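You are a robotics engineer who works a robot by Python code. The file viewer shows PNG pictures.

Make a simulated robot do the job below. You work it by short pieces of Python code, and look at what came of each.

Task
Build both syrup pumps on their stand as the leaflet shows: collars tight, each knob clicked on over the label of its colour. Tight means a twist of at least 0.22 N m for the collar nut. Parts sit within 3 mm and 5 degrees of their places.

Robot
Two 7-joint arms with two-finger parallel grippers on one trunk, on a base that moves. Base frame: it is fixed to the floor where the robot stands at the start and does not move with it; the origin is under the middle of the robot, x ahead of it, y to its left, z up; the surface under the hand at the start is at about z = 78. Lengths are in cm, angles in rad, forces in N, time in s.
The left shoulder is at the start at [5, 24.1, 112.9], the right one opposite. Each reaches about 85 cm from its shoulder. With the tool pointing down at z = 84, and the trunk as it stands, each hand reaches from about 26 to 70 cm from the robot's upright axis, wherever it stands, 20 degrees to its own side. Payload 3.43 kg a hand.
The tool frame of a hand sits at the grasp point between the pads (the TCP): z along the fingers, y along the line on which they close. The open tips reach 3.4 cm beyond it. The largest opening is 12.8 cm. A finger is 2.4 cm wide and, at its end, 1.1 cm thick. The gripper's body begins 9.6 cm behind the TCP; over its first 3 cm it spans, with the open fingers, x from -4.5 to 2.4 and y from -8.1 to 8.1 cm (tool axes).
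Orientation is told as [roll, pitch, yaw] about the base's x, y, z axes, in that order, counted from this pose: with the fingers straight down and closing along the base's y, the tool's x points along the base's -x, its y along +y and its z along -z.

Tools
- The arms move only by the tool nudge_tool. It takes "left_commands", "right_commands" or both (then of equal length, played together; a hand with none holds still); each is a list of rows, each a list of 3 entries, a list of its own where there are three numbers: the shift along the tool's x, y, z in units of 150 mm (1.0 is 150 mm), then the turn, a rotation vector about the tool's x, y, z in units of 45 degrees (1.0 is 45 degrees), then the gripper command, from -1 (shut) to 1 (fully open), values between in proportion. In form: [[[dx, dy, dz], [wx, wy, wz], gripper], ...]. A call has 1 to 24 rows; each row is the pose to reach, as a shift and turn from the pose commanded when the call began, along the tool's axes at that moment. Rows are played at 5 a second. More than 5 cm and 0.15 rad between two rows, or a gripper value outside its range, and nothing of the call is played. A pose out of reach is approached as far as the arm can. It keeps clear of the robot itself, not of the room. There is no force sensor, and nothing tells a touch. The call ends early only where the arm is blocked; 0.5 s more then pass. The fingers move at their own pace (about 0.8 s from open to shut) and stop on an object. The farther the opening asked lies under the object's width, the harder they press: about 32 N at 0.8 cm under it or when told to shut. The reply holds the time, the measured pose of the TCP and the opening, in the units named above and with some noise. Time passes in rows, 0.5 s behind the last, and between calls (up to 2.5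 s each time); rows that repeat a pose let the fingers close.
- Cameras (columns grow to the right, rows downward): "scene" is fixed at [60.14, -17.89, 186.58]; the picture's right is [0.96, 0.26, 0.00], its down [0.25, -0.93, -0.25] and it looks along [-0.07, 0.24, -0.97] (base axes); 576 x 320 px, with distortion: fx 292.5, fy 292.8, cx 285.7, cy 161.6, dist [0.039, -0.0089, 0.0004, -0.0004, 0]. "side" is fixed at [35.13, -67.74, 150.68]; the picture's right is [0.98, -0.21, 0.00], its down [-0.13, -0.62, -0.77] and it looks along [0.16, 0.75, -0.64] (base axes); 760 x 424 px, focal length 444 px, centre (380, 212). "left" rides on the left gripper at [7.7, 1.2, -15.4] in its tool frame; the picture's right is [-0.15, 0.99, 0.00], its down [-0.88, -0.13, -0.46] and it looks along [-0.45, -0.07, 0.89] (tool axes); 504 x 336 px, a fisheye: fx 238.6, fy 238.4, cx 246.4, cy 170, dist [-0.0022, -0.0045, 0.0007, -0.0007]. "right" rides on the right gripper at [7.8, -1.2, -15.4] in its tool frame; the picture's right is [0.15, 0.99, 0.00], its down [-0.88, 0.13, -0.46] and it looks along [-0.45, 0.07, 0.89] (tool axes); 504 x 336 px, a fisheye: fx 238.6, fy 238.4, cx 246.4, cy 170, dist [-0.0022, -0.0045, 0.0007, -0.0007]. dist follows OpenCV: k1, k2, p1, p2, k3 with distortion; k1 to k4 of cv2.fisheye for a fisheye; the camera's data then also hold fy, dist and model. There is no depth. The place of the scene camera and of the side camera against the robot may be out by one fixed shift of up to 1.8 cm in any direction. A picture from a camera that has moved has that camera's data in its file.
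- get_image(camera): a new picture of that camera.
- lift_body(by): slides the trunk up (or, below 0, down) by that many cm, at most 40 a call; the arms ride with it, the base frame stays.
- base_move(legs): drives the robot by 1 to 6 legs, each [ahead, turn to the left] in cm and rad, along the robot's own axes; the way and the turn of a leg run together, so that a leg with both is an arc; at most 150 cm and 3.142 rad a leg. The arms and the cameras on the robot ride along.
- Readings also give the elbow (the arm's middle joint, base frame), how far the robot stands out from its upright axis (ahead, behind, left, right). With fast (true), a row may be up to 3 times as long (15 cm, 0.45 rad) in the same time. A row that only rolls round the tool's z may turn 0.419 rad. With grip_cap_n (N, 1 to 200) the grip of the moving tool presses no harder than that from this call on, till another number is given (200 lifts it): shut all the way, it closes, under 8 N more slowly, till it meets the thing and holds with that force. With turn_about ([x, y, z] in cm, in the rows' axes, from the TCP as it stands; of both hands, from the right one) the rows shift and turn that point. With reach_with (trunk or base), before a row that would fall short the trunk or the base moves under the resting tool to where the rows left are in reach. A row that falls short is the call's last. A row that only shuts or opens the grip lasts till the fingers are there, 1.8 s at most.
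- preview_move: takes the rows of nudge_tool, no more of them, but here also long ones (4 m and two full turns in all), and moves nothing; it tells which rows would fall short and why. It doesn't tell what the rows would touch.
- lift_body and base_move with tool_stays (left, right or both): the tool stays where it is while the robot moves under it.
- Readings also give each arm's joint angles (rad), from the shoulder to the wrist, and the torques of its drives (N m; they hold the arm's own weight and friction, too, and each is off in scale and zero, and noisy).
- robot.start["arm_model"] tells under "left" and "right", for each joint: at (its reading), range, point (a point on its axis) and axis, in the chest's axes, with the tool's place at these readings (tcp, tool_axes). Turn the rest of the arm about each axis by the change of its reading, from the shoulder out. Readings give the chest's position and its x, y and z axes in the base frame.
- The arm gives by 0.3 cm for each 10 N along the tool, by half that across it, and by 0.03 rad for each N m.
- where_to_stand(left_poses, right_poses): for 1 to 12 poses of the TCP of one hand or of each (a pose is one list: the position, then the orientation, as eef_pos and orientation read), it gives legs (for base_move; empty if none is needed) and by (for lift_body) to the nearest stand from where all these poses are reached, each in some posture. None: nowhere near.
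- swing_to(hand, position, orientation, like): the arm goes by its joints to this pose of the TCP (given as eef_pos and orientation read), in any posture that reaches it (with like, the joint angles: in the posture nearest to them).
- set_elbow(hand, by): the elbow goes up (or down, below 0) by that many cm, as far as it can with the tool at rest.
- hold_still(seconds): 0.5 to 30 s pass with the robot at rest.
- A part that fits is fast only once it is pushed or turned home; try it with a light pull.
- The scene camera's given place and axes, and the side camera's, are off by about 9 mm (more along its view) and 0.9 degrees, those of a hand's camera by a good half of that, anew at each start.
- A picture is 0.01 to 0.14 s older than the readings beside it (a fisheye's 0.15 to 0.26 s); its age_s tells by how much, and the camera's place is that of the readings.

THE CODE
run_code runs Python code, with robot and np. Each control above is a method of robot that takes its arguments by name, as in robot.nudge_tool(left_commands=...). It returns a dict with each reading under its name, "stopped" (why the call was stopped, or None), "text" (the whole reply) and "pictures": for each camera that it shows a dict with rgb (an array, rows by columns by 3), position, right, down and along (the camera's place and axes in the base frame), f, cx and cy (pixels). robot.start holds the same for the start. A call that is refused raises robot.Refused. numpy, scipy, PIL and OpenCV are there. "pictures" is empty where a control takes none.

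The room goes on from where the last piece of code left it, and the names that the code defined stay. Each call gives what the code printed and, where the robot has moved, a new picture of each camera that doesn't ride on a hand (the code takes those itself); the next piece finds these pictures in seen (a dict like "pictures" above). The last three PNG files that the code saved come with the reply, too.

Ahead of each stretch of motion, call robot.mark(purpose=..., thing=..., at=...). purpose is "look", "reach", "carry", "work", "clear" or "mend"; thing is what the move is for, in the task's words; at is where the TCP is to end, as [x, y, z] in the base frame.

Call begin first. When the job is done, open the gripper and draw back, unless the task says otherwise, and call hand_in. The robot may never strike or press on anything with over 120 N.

Request:
begin()

```text
The code runs in /workdir/runs/start0.
time: 0.0
left_eef_pos: [46.16, 28.36, 111.19]
left_orientation: [0.001, -0.002, 0.0]
left_grip_width: 12.79
left_joint angles: [2.004, 0.84, -1.487, 1.529, -1.279, 1.981, -2.379]
left_joint torques: [12.93, -1.96, 5.93, -0.04, -0.03, 0.01, -0.08]
left_elbow: [25.17, 45.61, 122.39]
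right_eef_pos: [36.91, -4.78, 109.3]
right_orientation: [-0.001, 0.0, 0.0]
right_grip_width: 12.79
right_joint angles: [1.77, 0.302, -1.141, 1.74, -1.274, 2.007, -1.595]
right_joint torques: [12.09, 0.17, 5.98, -0.9, 0.22, 0.03, -0.12]
right_elbow: [34.67, -31.69, 119.7]
trunk travel left (down, up): [-30.0, 10.1]
robot x, y, heading: [-0.07, -0.31, -0.003]
stands out: [50.9, 28.0, 52.3, 37.9]
chest position: [0.02, 0.0, 113.0]
chest axes: [[1.0, 0.0, 0.0], [0.0, 1.0, 0.0], [0.0, 0.0, 1.0]]
at 0 s; pictures: scene, side
```

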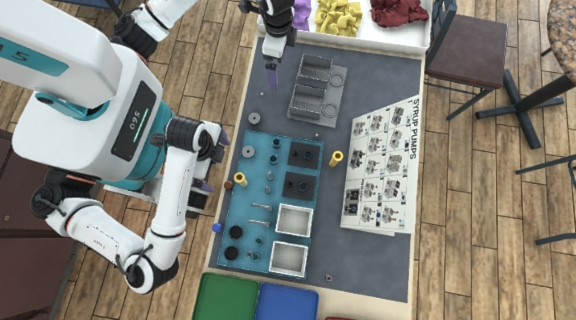

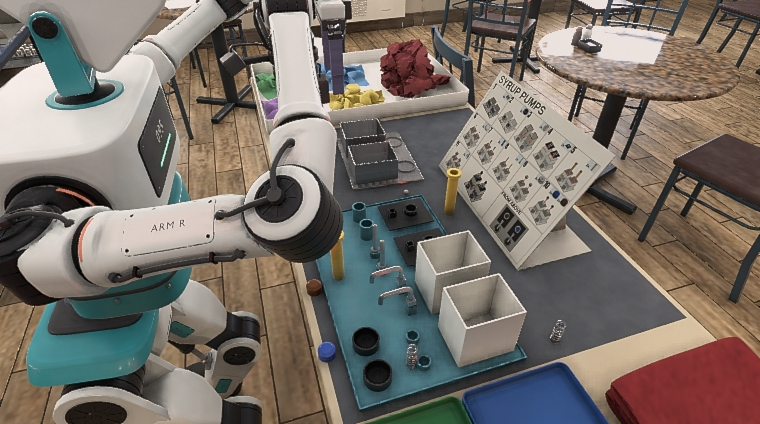

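```python
from PIL import Image
import cv2
print(robot.start.keys())
print(robot.start['arm_model'])
def save(p,name,scale=2,crop=None):
    im=p['rgb'] if isinstance(p,dict) else p
    im=np.asarray(im).astype(np.uint8)
    if crop: im=im[crop[1]:crop[3],crop[0]:crop[2]]
    Image.fromarray(im).resize((int(im.shape[1]*scale),int(im.shape[0]*scale)),Image.BICUBIC).save(name)
P={}
for c in ['scene','side','left','right']:
    r=robot.get_image(camera=c)
    P[c]=r['pictures'][c]
    print(c,{k:v for k,v in P[c].items() if k!='rgb'})
save(P['left'],'l.png',2.5);save(P['right'],'r.png',2.5);save(P['side'],'s.png',4,(400,60,640,290))
```

```text
dict_keys(['stopped', 'text', 'time', 'left_eef_pos', 'left_orientation', 'left_grip_width', 'left_joint angles', 'left_joint torques', 'left_elbow', 'right_eef_pos', 'right_orientation', 'right_grip_width', 'right_joint angles', 'right_joint torques', 'right_elbow', 'trunk travel left (down, up)', 'robot x, y, heading', 'stands out', 'chest position', 'chest axes', 'pictures', 'arm_model'])
{'left': {'at': [2.00364, 0.8402, -1.48667, 1.52804, -1.27898, 1.98095, -2.37871], 'range': [[-1.15192, 2.96706], [-0.40143, 2.56563], [-2.56563, 2.56563], [0.03491, 2.51327], [-2.86234, 2.86234], [-2.00713, 2.00713], [-3.00197, 3.00197]], 'point': [[5.0, 17.68, 0.0], [5.0, 24.12, 0.0], [10.63, 31.04, 2.6], [25.06, 45.87, 9.45], [32.58, 41.35, 13.81], [46.12, 28.44, 21.95], [46.12, 28.44, 16.45]], 'axis': [[0.0, -1.0, 0.0], [-0.4195, 0.0, 0.9078], [-0.6057, -0.7448, -0.2799], [0.4748, -0.056, -0.8783], [-0.6638, 0.6325, -0.3991], [0.6901, 0.7237, -0.0008], [0.0002, 0.0009, 1.0]], 'slides': [False, False, False, False, False, False, False], 'tcp': [46.12, 28.42, -1.65], 'tool_axes': [[-1.0, -0.0012, 0.0002], [-0.0012, 1.0, -0.0009], [-0.0002, -0.0009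, -1.0]]}, 'right': {'at': [1.77029, 0.30281, -1.14127, 1.74027, -1.27479, 2.00783, -1.59593], 'range': [[-1.15192, 2.96706], [-0.40143, 2.56563], [-2.56563, 2.56563], [0.03491, 2.51327], [-2.86234, 2.86234], [-2.00713, 2.00713], [-3.00197, 3.00197]], 'point': [[5.0, -17.67, 0.0], [5.0, -24.11, 0.0], [13.7, -26.89, 1.76], [34.37, -31.62, 6.79], [36.5, -23.22, 11.38], [36.96, -4.75, 20.02], [36.96, -4.75, 14.52]], 'axis': [[0.0, -1.0, 0.0], [0.1981, 0.0, -0.9802], [0.9356, -0.2982, 0.1891], [-0.3019, -0.3975, 0.8666], [0.0229, 0.9057, 0.4234], [-0.9997, 0.0253, 0.0], [0.0, 0.0001, -1.0]], 'slides': [False, False, False, False, False, False, False], 'tcp': [36.96, -4.75, -3.58], 'tool_axes': [[-1.0, 0.0, 0.0], [0.0, 1.0, 0.0001], [0.0, 0.0001, -1.0]]}}
scene {'position': array([ 60.14, -17.89, 186.58]), 'right': array([0.9648, 0.2629, 0.    ]), 'down': array([ 0.2545, -0.9337, -0.2517]), 'along': array([-0.0662,  0.2429, -0.9678]), 'f': 292.5, 'cx': 285.7, 'cy': 161.6, 'fy': 292.8, 'dist': array([ 0.039 , -0.0089,  0.0004, -0.0004,  0.    ]), 'model': 'radial', 'age_s': 0.076}
side {'position': array([ 35.13, -67.74, 150.68]), 'right': array([ 0.9774, -0.2115,  0.    ]), 'down': array([-0.1347, -0.6224, -0.771 ]), 'along': array([ 0.163 ,  0.7536, -0.6368]), 'f': 444.2, 'cx': 380.0, 'cy': 212.0, 'age_s': 0.107}
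left {'position': array([ 38.4 ,  29.52, 126.66]), 'right': array([ 0.1455,  0.9894, -0.0018]), 'down': array([ 0.8809, -0.1287,  0.4554]), 'along': array([ 0.4504, -0.0678, -0.8903]), 'f': 238.6, 'cx': 246.4, 'cy': 170.0, 'fy': 238.4, 'dist': array([-0.0022, -0.0045,  0.0007, -0.0007]), 'model': 'fisheye', 'age_s': 0.182}
right {'position': array([ 29.09,  -5.87, 124.8 ]), 'right': array([-0.1456,  0.9893,  0.0017]), 'down': array([0.8805, 0.1287, 0.4564]), 'along': array([ 0.4513,  0.068 , -0.8897]), 'f': 238.6, 'cx': 246.4, 'cy': 170.0, 'fy': 238.4, 'dist': array([-0.0022, -0.0045,  0.0007, -0.0007]), 'model': 'fisheye', 'age_s': 0.198}
at 0 s; pictures: l.png, r.png, s.png
```

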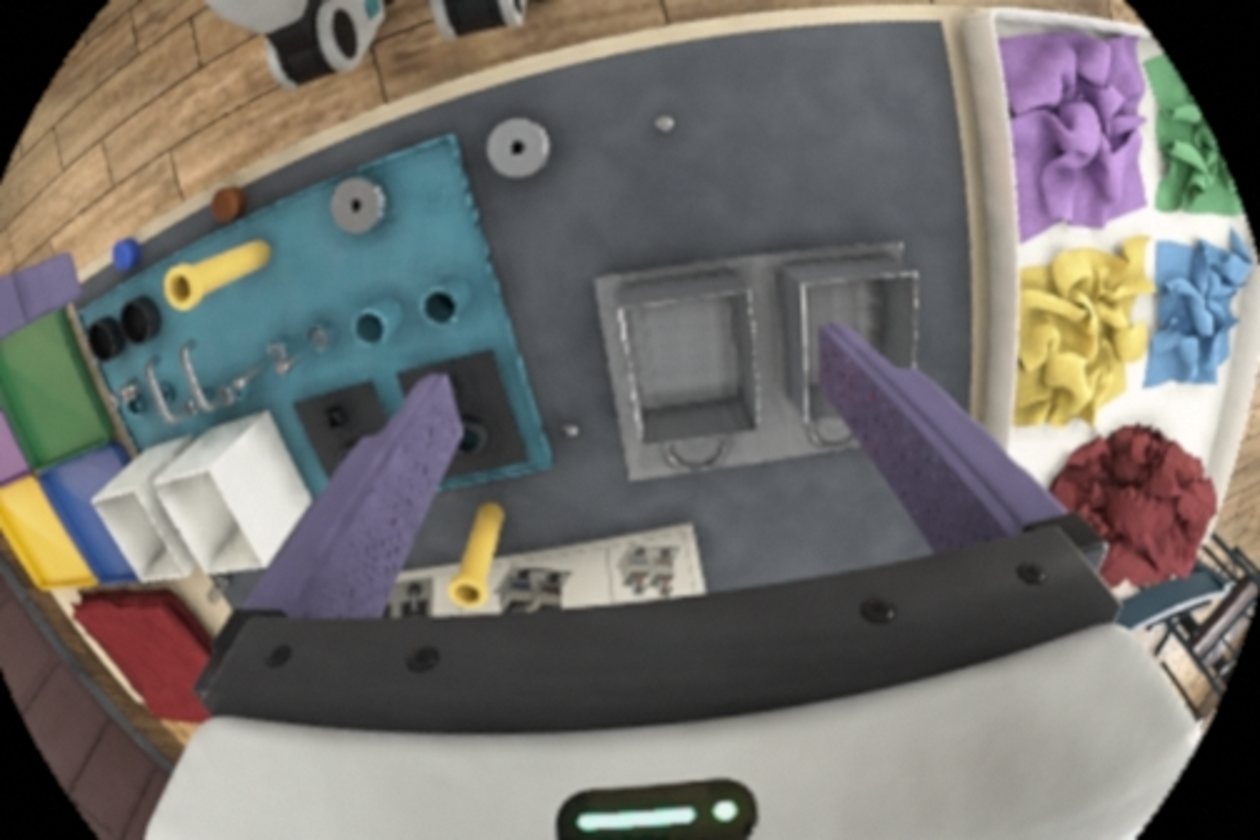

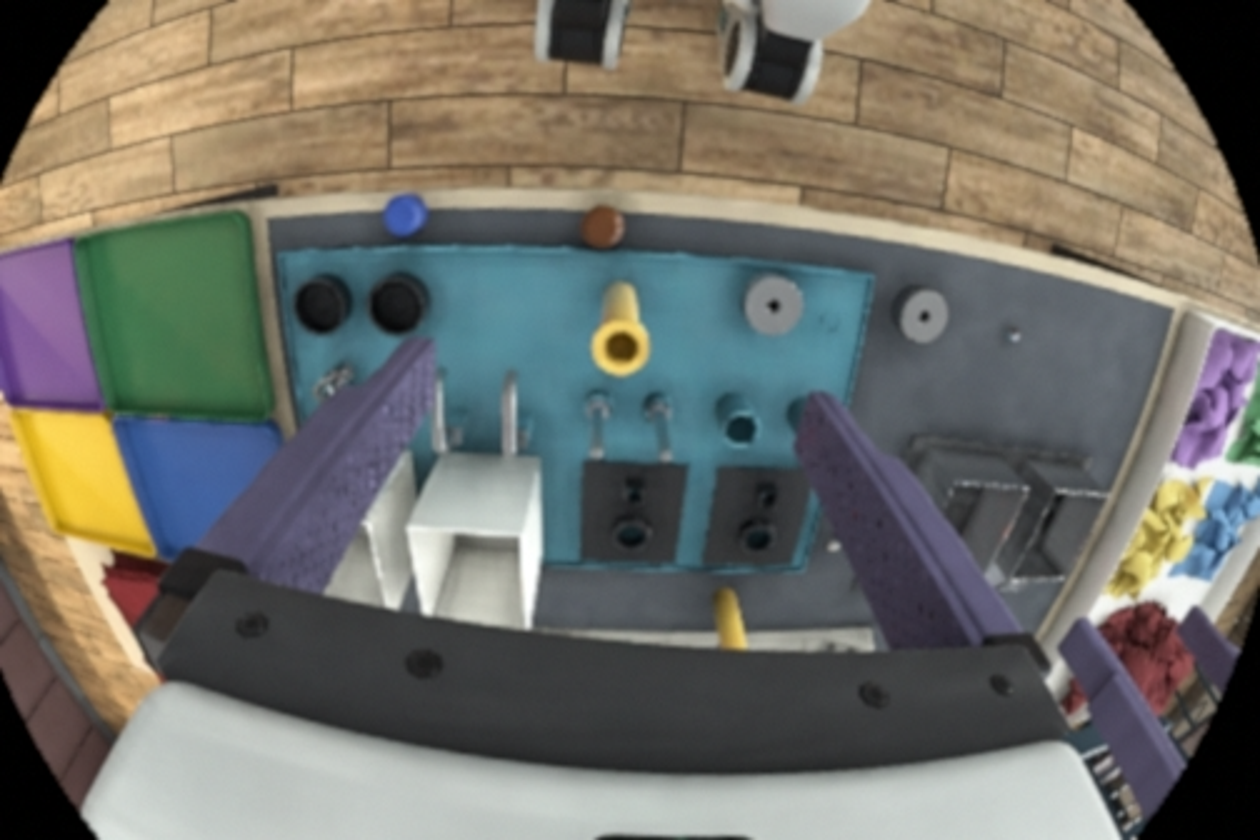

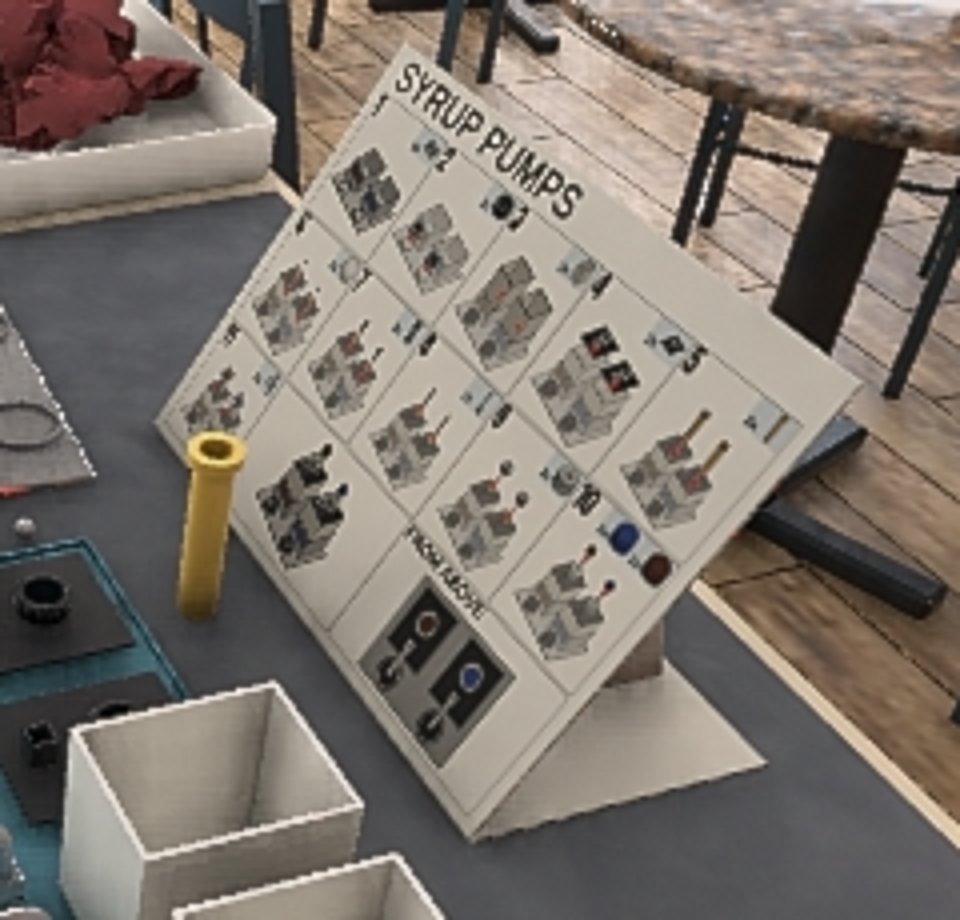

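```python
def avg(c,n=8):
    ims=[]
    for i in range(n):
        p=robot.get_image(camera=c)['pictures'][c]
        ims.append(np.asarray(p['rgb']).astype(float))
    p=dict(p); p['rgb']=np.clip(np.mean(ims,0),0,255).astype(np.uint8)
    return p
A0={c:avg(c) for c in ['scene','side','left','right']}
def warp(p,pts,W,H):
    M=cv2.getPerspectiveTransform(np.float32(pts),np.float32([[0,0],[W,0],[W,H],[0,H]]))
    return cv2.warpPerspective(p['rgb'],M,(W,H),flags=cv2.INTER_CUBIC)
a=warp(A0['side'],[[501.2,69.7],[615.2,155.5],[518,269],[438.5,165.5]],1400,1000)
save(a,'a.png',1)
save(A0['scene'],'b.png',5,(195,25,435,305))
save(A0['side'],'c.png',4,(290,100,590,424))
print(robot.get_image(camera='scene')['text'])
```

```text
taken
at 0 s; pictures: a.png, b.png, c.png
```

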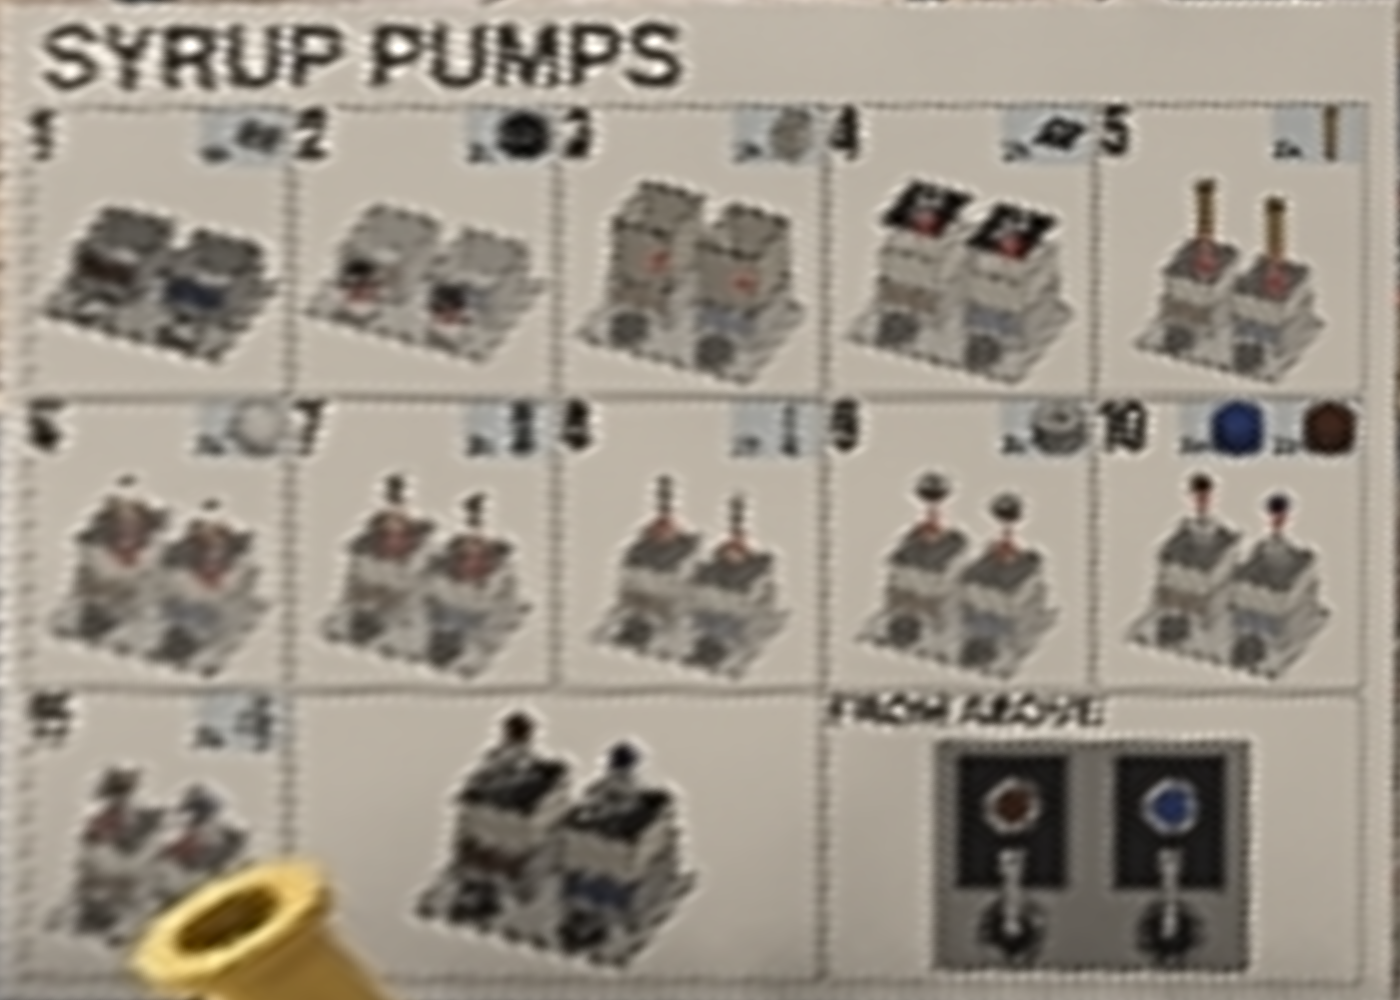

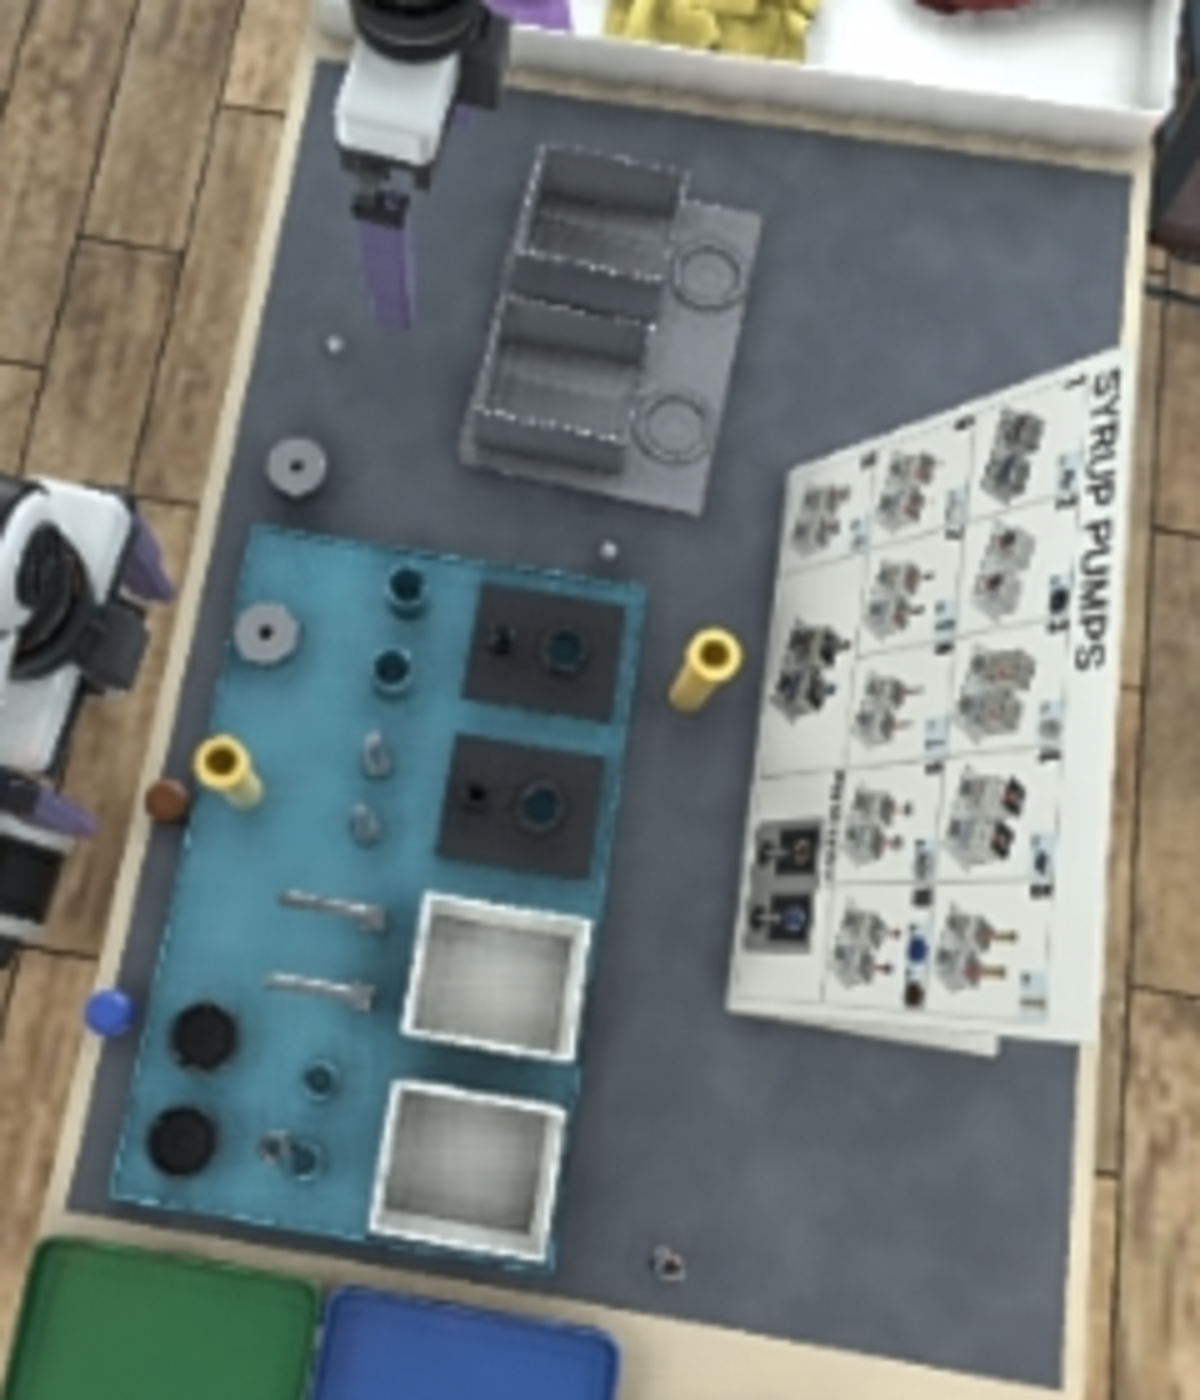

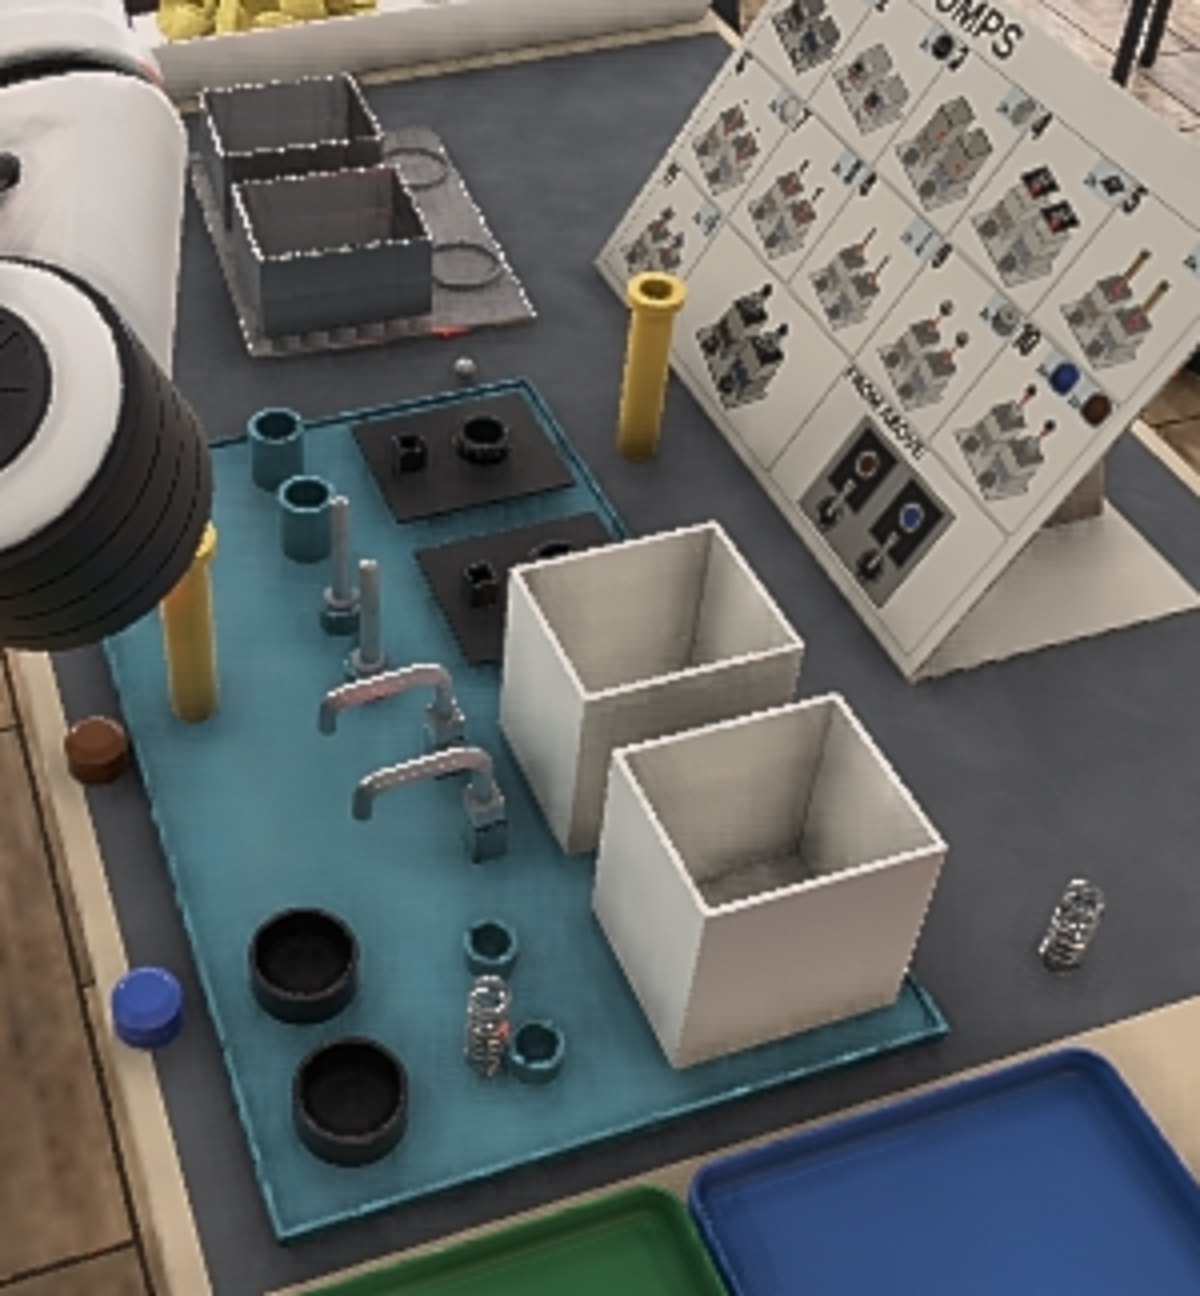

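```python
import time, os
print(os.getcwd())
from scipy.spatial.transform import Rotation as Rot
from scipy.optimize import least_squares
np.set_printoptions(precision=3,suppress=True,linewidth=160)
for i in range(4):
    r=robot.get_image(camera='left'); p=r['pictures']['left']; print(r.keys() if i==0 else '',p['position'],p['along'],p['right'],p['age_s'], p['rgb'][100,100])
def camR(p):
    R=np.array([p['right'],p['down'],p['along']],float).T
    u,s,vt=np.linalg.svd(R); return u@vt
def proj_c(p,Xc):
    Xc=np.atleast_2d(Xc); fx=p['f']; fy=p.get('fy',fx); m=p.get('model',None)
    if m=='fisheye':
        r=np.hypot(Xc[:,0],Xc[:,1])+1e-12; th=np.arctan2(r,Xc[:,2]); k=p['dist']
        td=th*(1+k[0]*th**2+k[1]*th**4+k[2]*th**6+k[3]*th**8)
        x=Xc[:,0]/r*td; y=Xc[:,1]/r*td
    else:
        x=Xc[:,0]/Xc[:,2]; y=Xc[:,1]/Xc[:,2]
        if m=='radial':
            k1,k2,p1,p2,k3=p['dist']; r2=x*x+y*y; g=1+k1*r2+k2*r2**2+k3*r2**3
            x,y=x*g+2*p1*x*y+p2*(r2+2*x*x), y*g+p1*(r2+2*y*y)+2*p2*x*y
    return np.stack([fx*x+p['cx'],fy*y+p['cy']],1)
def proj(p,X):
    return proj_c(p,(np.atleast_2d(np.asarray(X,float))-p['position'])@camR(p))
def ray_c(p,uv):
    uv=np.atleast_2d(np.asarray(uv,float)); fx=p['f']; fy=p.get('fy',fx); m=p.get('model',None)
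    x=(uv[:,0]-p['cx'])/fx; y=(uv[:,1]-p['cy'])/fy
    if m=='fisheye':
        td=np.hypot(x,y)+1e-12; th=td.copy(); k=p['dist']
        for _ in range(10): th=td/(1+k[0]*th**2+k[1]*th**4+k[2]*th**6+k[3]*th**8)
        d=np.stack([np.sin(th)*x/td,np.sin(th)*y/td,np.cos(th)],1)
    else:
        if m=='radial':
            k1,k2,p1,p2,k3=p['dist']; x0,y0=x.copy(),y.copy()
            for _ in range(12):
                r2=x*x+y*y; g=1+k1*r2+k2*r2**2+k3*r2**3
                x,y=(x0-2*p1*x*y-p2*(r2+2*x*x))/g,(y0-p1*(r2+2*y*y)-2*p2*x*y)/g
        d=np.stack([x,y,np.ones_like(x)],1); d/=np.linalg.norm(d,axis=1,keepdims=True)
    return d
def ray(p,uv): return ray_c(p,uv)@camR(p).T
def onz(p,uv,z):
    d=ray(p,uv); t=(z-p['position'][2])/d[:,2]; return (p['position']+d*t[:,None]).squeeze()
def tri(obs):
    A=np.zeros((3,3));b=np.zeros(3)
    for p,uv in obs:
        d=ray(p,uv)[0]; M=np.eye(3)-np.outer(d,d); A+=M; b+=M@p['position']
    X=np.linalg.solve(A,b); return X,[np.round(proj(p,X)[0]-uv,1) for p,uv in obs]
sc=lambda u,v:(195+(u+.5)/5-.5,25+(v+.5)/5-.5)
sd=lambda u,v:(290+(u+.5)/4-.5,100+(v+.5)/4-.5)
h=lambda u,v:((u+.5)/2.5-.5,(v+.5)/2.5-.5)
pts={'ballA':dict(scene=sc(609,550),side=sd(465,368),left=h(572,430),right=h(833,545)),
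'ballB':dict(scene=sc(335,344),left=h(665,123),right=h(1014,335)),
'barrelA_top':dict(scene=sc(715,654),side=sd(657,289),left=h(470,592)),
'barrelB_top':dict(scene=sc(222,760),left=h(181,287),right=h(621,347)),
'collarA':dict(scene=sc(297,466),left=h(517,147),right=h(924,316)),
'collarB':dict(scene=sc(266,633),left=h(356,205),right=h(773,305)),
'brown':dict(scene=sc(166,801),side=sd(96,738),left=h(226,205),right=h(603,227)),
'blue':dict(scene=sc(108,1012),side=sd(146,995),left=h(124,255),right=h(402,215)),
'cupA':dict(scene=sc(203,1034),side=sd(304,950),right=h(395,303)),
'cupB':dict(scene=sc(182,1140),side=sd(351,1083),right=h(319,305)),
'jarA1':dict(scene=sc(427,893),side=sd(510,568),right=h(535,537)),
'jarA2':dict(scene=sc(401,1032),side=sd(585,700),right=h(409,527)),
'jarA3':dict(scene=sc(574,1060),side=sd(802,646)),
'jarA4':dict(scene=sc(591,918),side=sd(714,522)),
'jarB1':dict(scene=sc(396,1081),side=sd(611,752)),
'jarB3':dict(scene=sc(548,1261),side=sd(946,847)),
'lidAneck':dict(scene=sc(564,650),side=sd(483,432),right=h(758,537)),
'lidBneck':dict(scene=sc(541,806),right=h(632,536)),
'ringA':dict(scene=sc(674,428),side=sd(467,263)),
'ringB':dict(scene=sc(707,277),side=sd(414,166)),
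'st1':dict(scene=sc(476,408),side=sd(260,257),left=h(618,309)),
'st2':dict(scene=sc(626,440),side=sd(431,238),left=h(641,443)),
'st3':dict(scene=sc(541,147),side=sd(202,92),left=h(917,273)),
'springA':dict(scene=sc(672,1268),side=sd(1084,890)),
'springB':dict(scene=sc(274,1146),side=sd(490,992)),
'plungA':dict(scene=sc(372,737),side=sd(340,500),right=h(667,457)),
'plungB':dict(scene=sc(360,810),side=sd(369,563),right=h(598,455)),
'leafTL':dict(scene=sc(1120,349),side=(501.2,69.7)),
'leafTR':dict(scene=sc(1090,1043),side=(615.2,155.5)),
'leafBL':dict(scene=sc(789,470),side=(438.5,165.5)),
'leafBR':dict(scene=sc(727,1010),side=(518,269)),
}
for k,o in pts.items():
    X,e=tri([(A0[c],np.array(uv)) for c,uv in o.items()]); print(k,X.round(1),*e)
```

```text
/workdir/runs/start0
dict_keys(['stopped', 'text', 'taken', 'pictures']) [ 38.4   29.52 126.66] [ 0.45  -0.068 -0.89 ] [ 0.145  0.989 -0.002] 0.182 [222 191 102]
 [ 38.4   29.52 126.66] [ 0.45  -0.068 -0.89 ] [ 0.145  0.989 -0.002] 0.182 [242 208 112]
 [ 38.4   29.52 126.66] [ 0.45  -0.068 -0.89 ] [ 0.145  0.989 -0.002] 0.182 [217 187 100]
 [ 38.4   29.52 126.66] [ 0.45  -0.068 -0.89 ] [ 0.145  0.989 -0.002] 0.182 [219 189 100]
ballA [61.6 21.8 80.4] [0.2 1.1] [0.7 0.9] [-1.3  0.1] [ 3.5 -0. ]
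ballB [36.9 33.1 80. ] [1.5 1.3] [-1.  -1.6] [ 2.2 -0.6]
barrelA_top [70.  12.7 91.5] [ 0.  -0.1] [-1.  1.] [0.2 1.5]
barrelB_top [40.4 -3.3 91.4] [0.7 1.1] [-1.4  0.7] [ 3.7 -1.9]
collarA [37.1 21.9 81. ] [1.3 1.3] [-1.1 -1. ] [ 2.7 -0.9]
collarB [38.7  8.3 81.5] [1.  1.2] [-1.2 -0.3] [ 3.  -1.1]
brown [35.  -5.3 80.7] [0.7 0.1] [1.8 1.2] [-2.2 -0. ] [ 3.4 -1.6]
blue [ 35.6 -20.7  80.5] [0.4 0.2] [1.6 0.8] [-1.8  0.7] [ 3.2 -1.9]
cupA [ 42.7 -20.7  82.2] [-0.5  1. ] [ 0.  -0.7] [1.4 0.1]
cupB [ 43.4 -27.6  82.1] [-0.4  0.6] [ 0.2 -0.6] [ 0.8 -0.1]
jarA1 [55.5 -7.9 91.4] [ 0.1 -0.2] [ 0.3 -0.4] [-0.4 -0.6]
jarA2 [ 56.3 -16.9  91.5] [-0.1  0.6] [-0.2 -0.4] [ 0.7 -0. ]
jarA3 [ 67.3 -15.5  91.1] [0.1 0.1] [-0.3 -0.1]
jarA4 [66.3 -6.7 91.3] [0.3 0.2] [-0.6 -0.1]
jarB1 [ 56.7 -19.7  90.9] [-0.1 -0.1] [0.2 0. ]
jarB3 [ 68.7 -27.4  90.8] [0.2 0.2] [-0.5 -0.1]
lidAneck [60.  12.3 82.8] [-0.5  1.2] [0.1 0.8] [2.5 1.1]
lidBneck [61.3  0.7 82.6] [-0.4  1.1] [1.8 0.5]
ringA [64.1 32.7 81.6] [0.5 0.4] [-0.9 -0.2]
ringB [63.6 45.9 81.8] [0.3 0.2] [-0.5 -0.1]
st1 [49.3 27.9 87.2] [ 0.1 -0.2] [ 0.7 -0.2] [-0.5 -1.1]
st2 [60.5 28.2 86.8] [-0.3  0.4] [-0.4  0.1] [0.8 0.8]
st3 [48.7 49.5 87.9] [0.3 0.4] [ 0.5 -0.6] [-0.  -1.7]
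springA [ 77.2 -26.4  84.2] [0.5 0.6] [-1.3 -0.2]
springB [ 49.8 -25.9  84.2] [0. 0.] [-0. -0.]
plungA [48.9  1.  89.4] [-0.4  1.2] [ 0.4 -0.2] [2.5 0.2]
plungB [49.5 -3.8 89.2] [-0.5  0.8] [ 0.7 -0.4] [ 1.7 -0.1]
leafTL [ 87.4  31.9 107.3] [0.8 0.6] [-1.2 -0.1]
leafTR [ 92.6  -7.9 106. ] [1. 1.] [-2.1 -0. ]
leafBL [73.5 32.1 80.6] [0.4 0.3] [-0.7 -0.1]
leafBR [78.  -9.2 80. ] [0.7 0.7] [-1.6 -0.3]
at 0 s; pictures: none, as the robot has not moved
```

```python
poses=[[43,-28,84,0,0,-1.5],[62.5,-24,92,0,0,0],[62.5,-24,106,0,0,0],[64,46,84,0,0,0],[54.5,45,106,0,0,0],[37,22,84,0,0,0],[37,33,83,0,0,0],[35,-5,84,0,0,0],[35.6,-21,84,0,0,0],[70,12.7,94,0,0,0]]
print(robot.where_to_stand(left_poses=poses)['text'])
print(robot.where_to_stand(left_poses=poses+[[77,-26,86,0,0,0]])['text'])
print(robot.where_to_stand(right_poses=poses)['text'])
print(robot.where_to_stand(left_poses=poses[:5])['text'])
save(A0['scene'],'a.png',4,(0,0,300,320))
save(A0['side'],'b.png',3,(0,150,400,424))
```

```text
legs: [[0.0, -1.047]]
by: 10.0
legs: None
by: None
legs: [[0.0, 1.326], [30.92, 0.0], [0.0, -0.803]]
by: 10.0
legs: [[7.5, 0.0], [0.0, -1.047]]
by: 0.0
at 0 s; pictures: scene, side, a.png, b.png
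```

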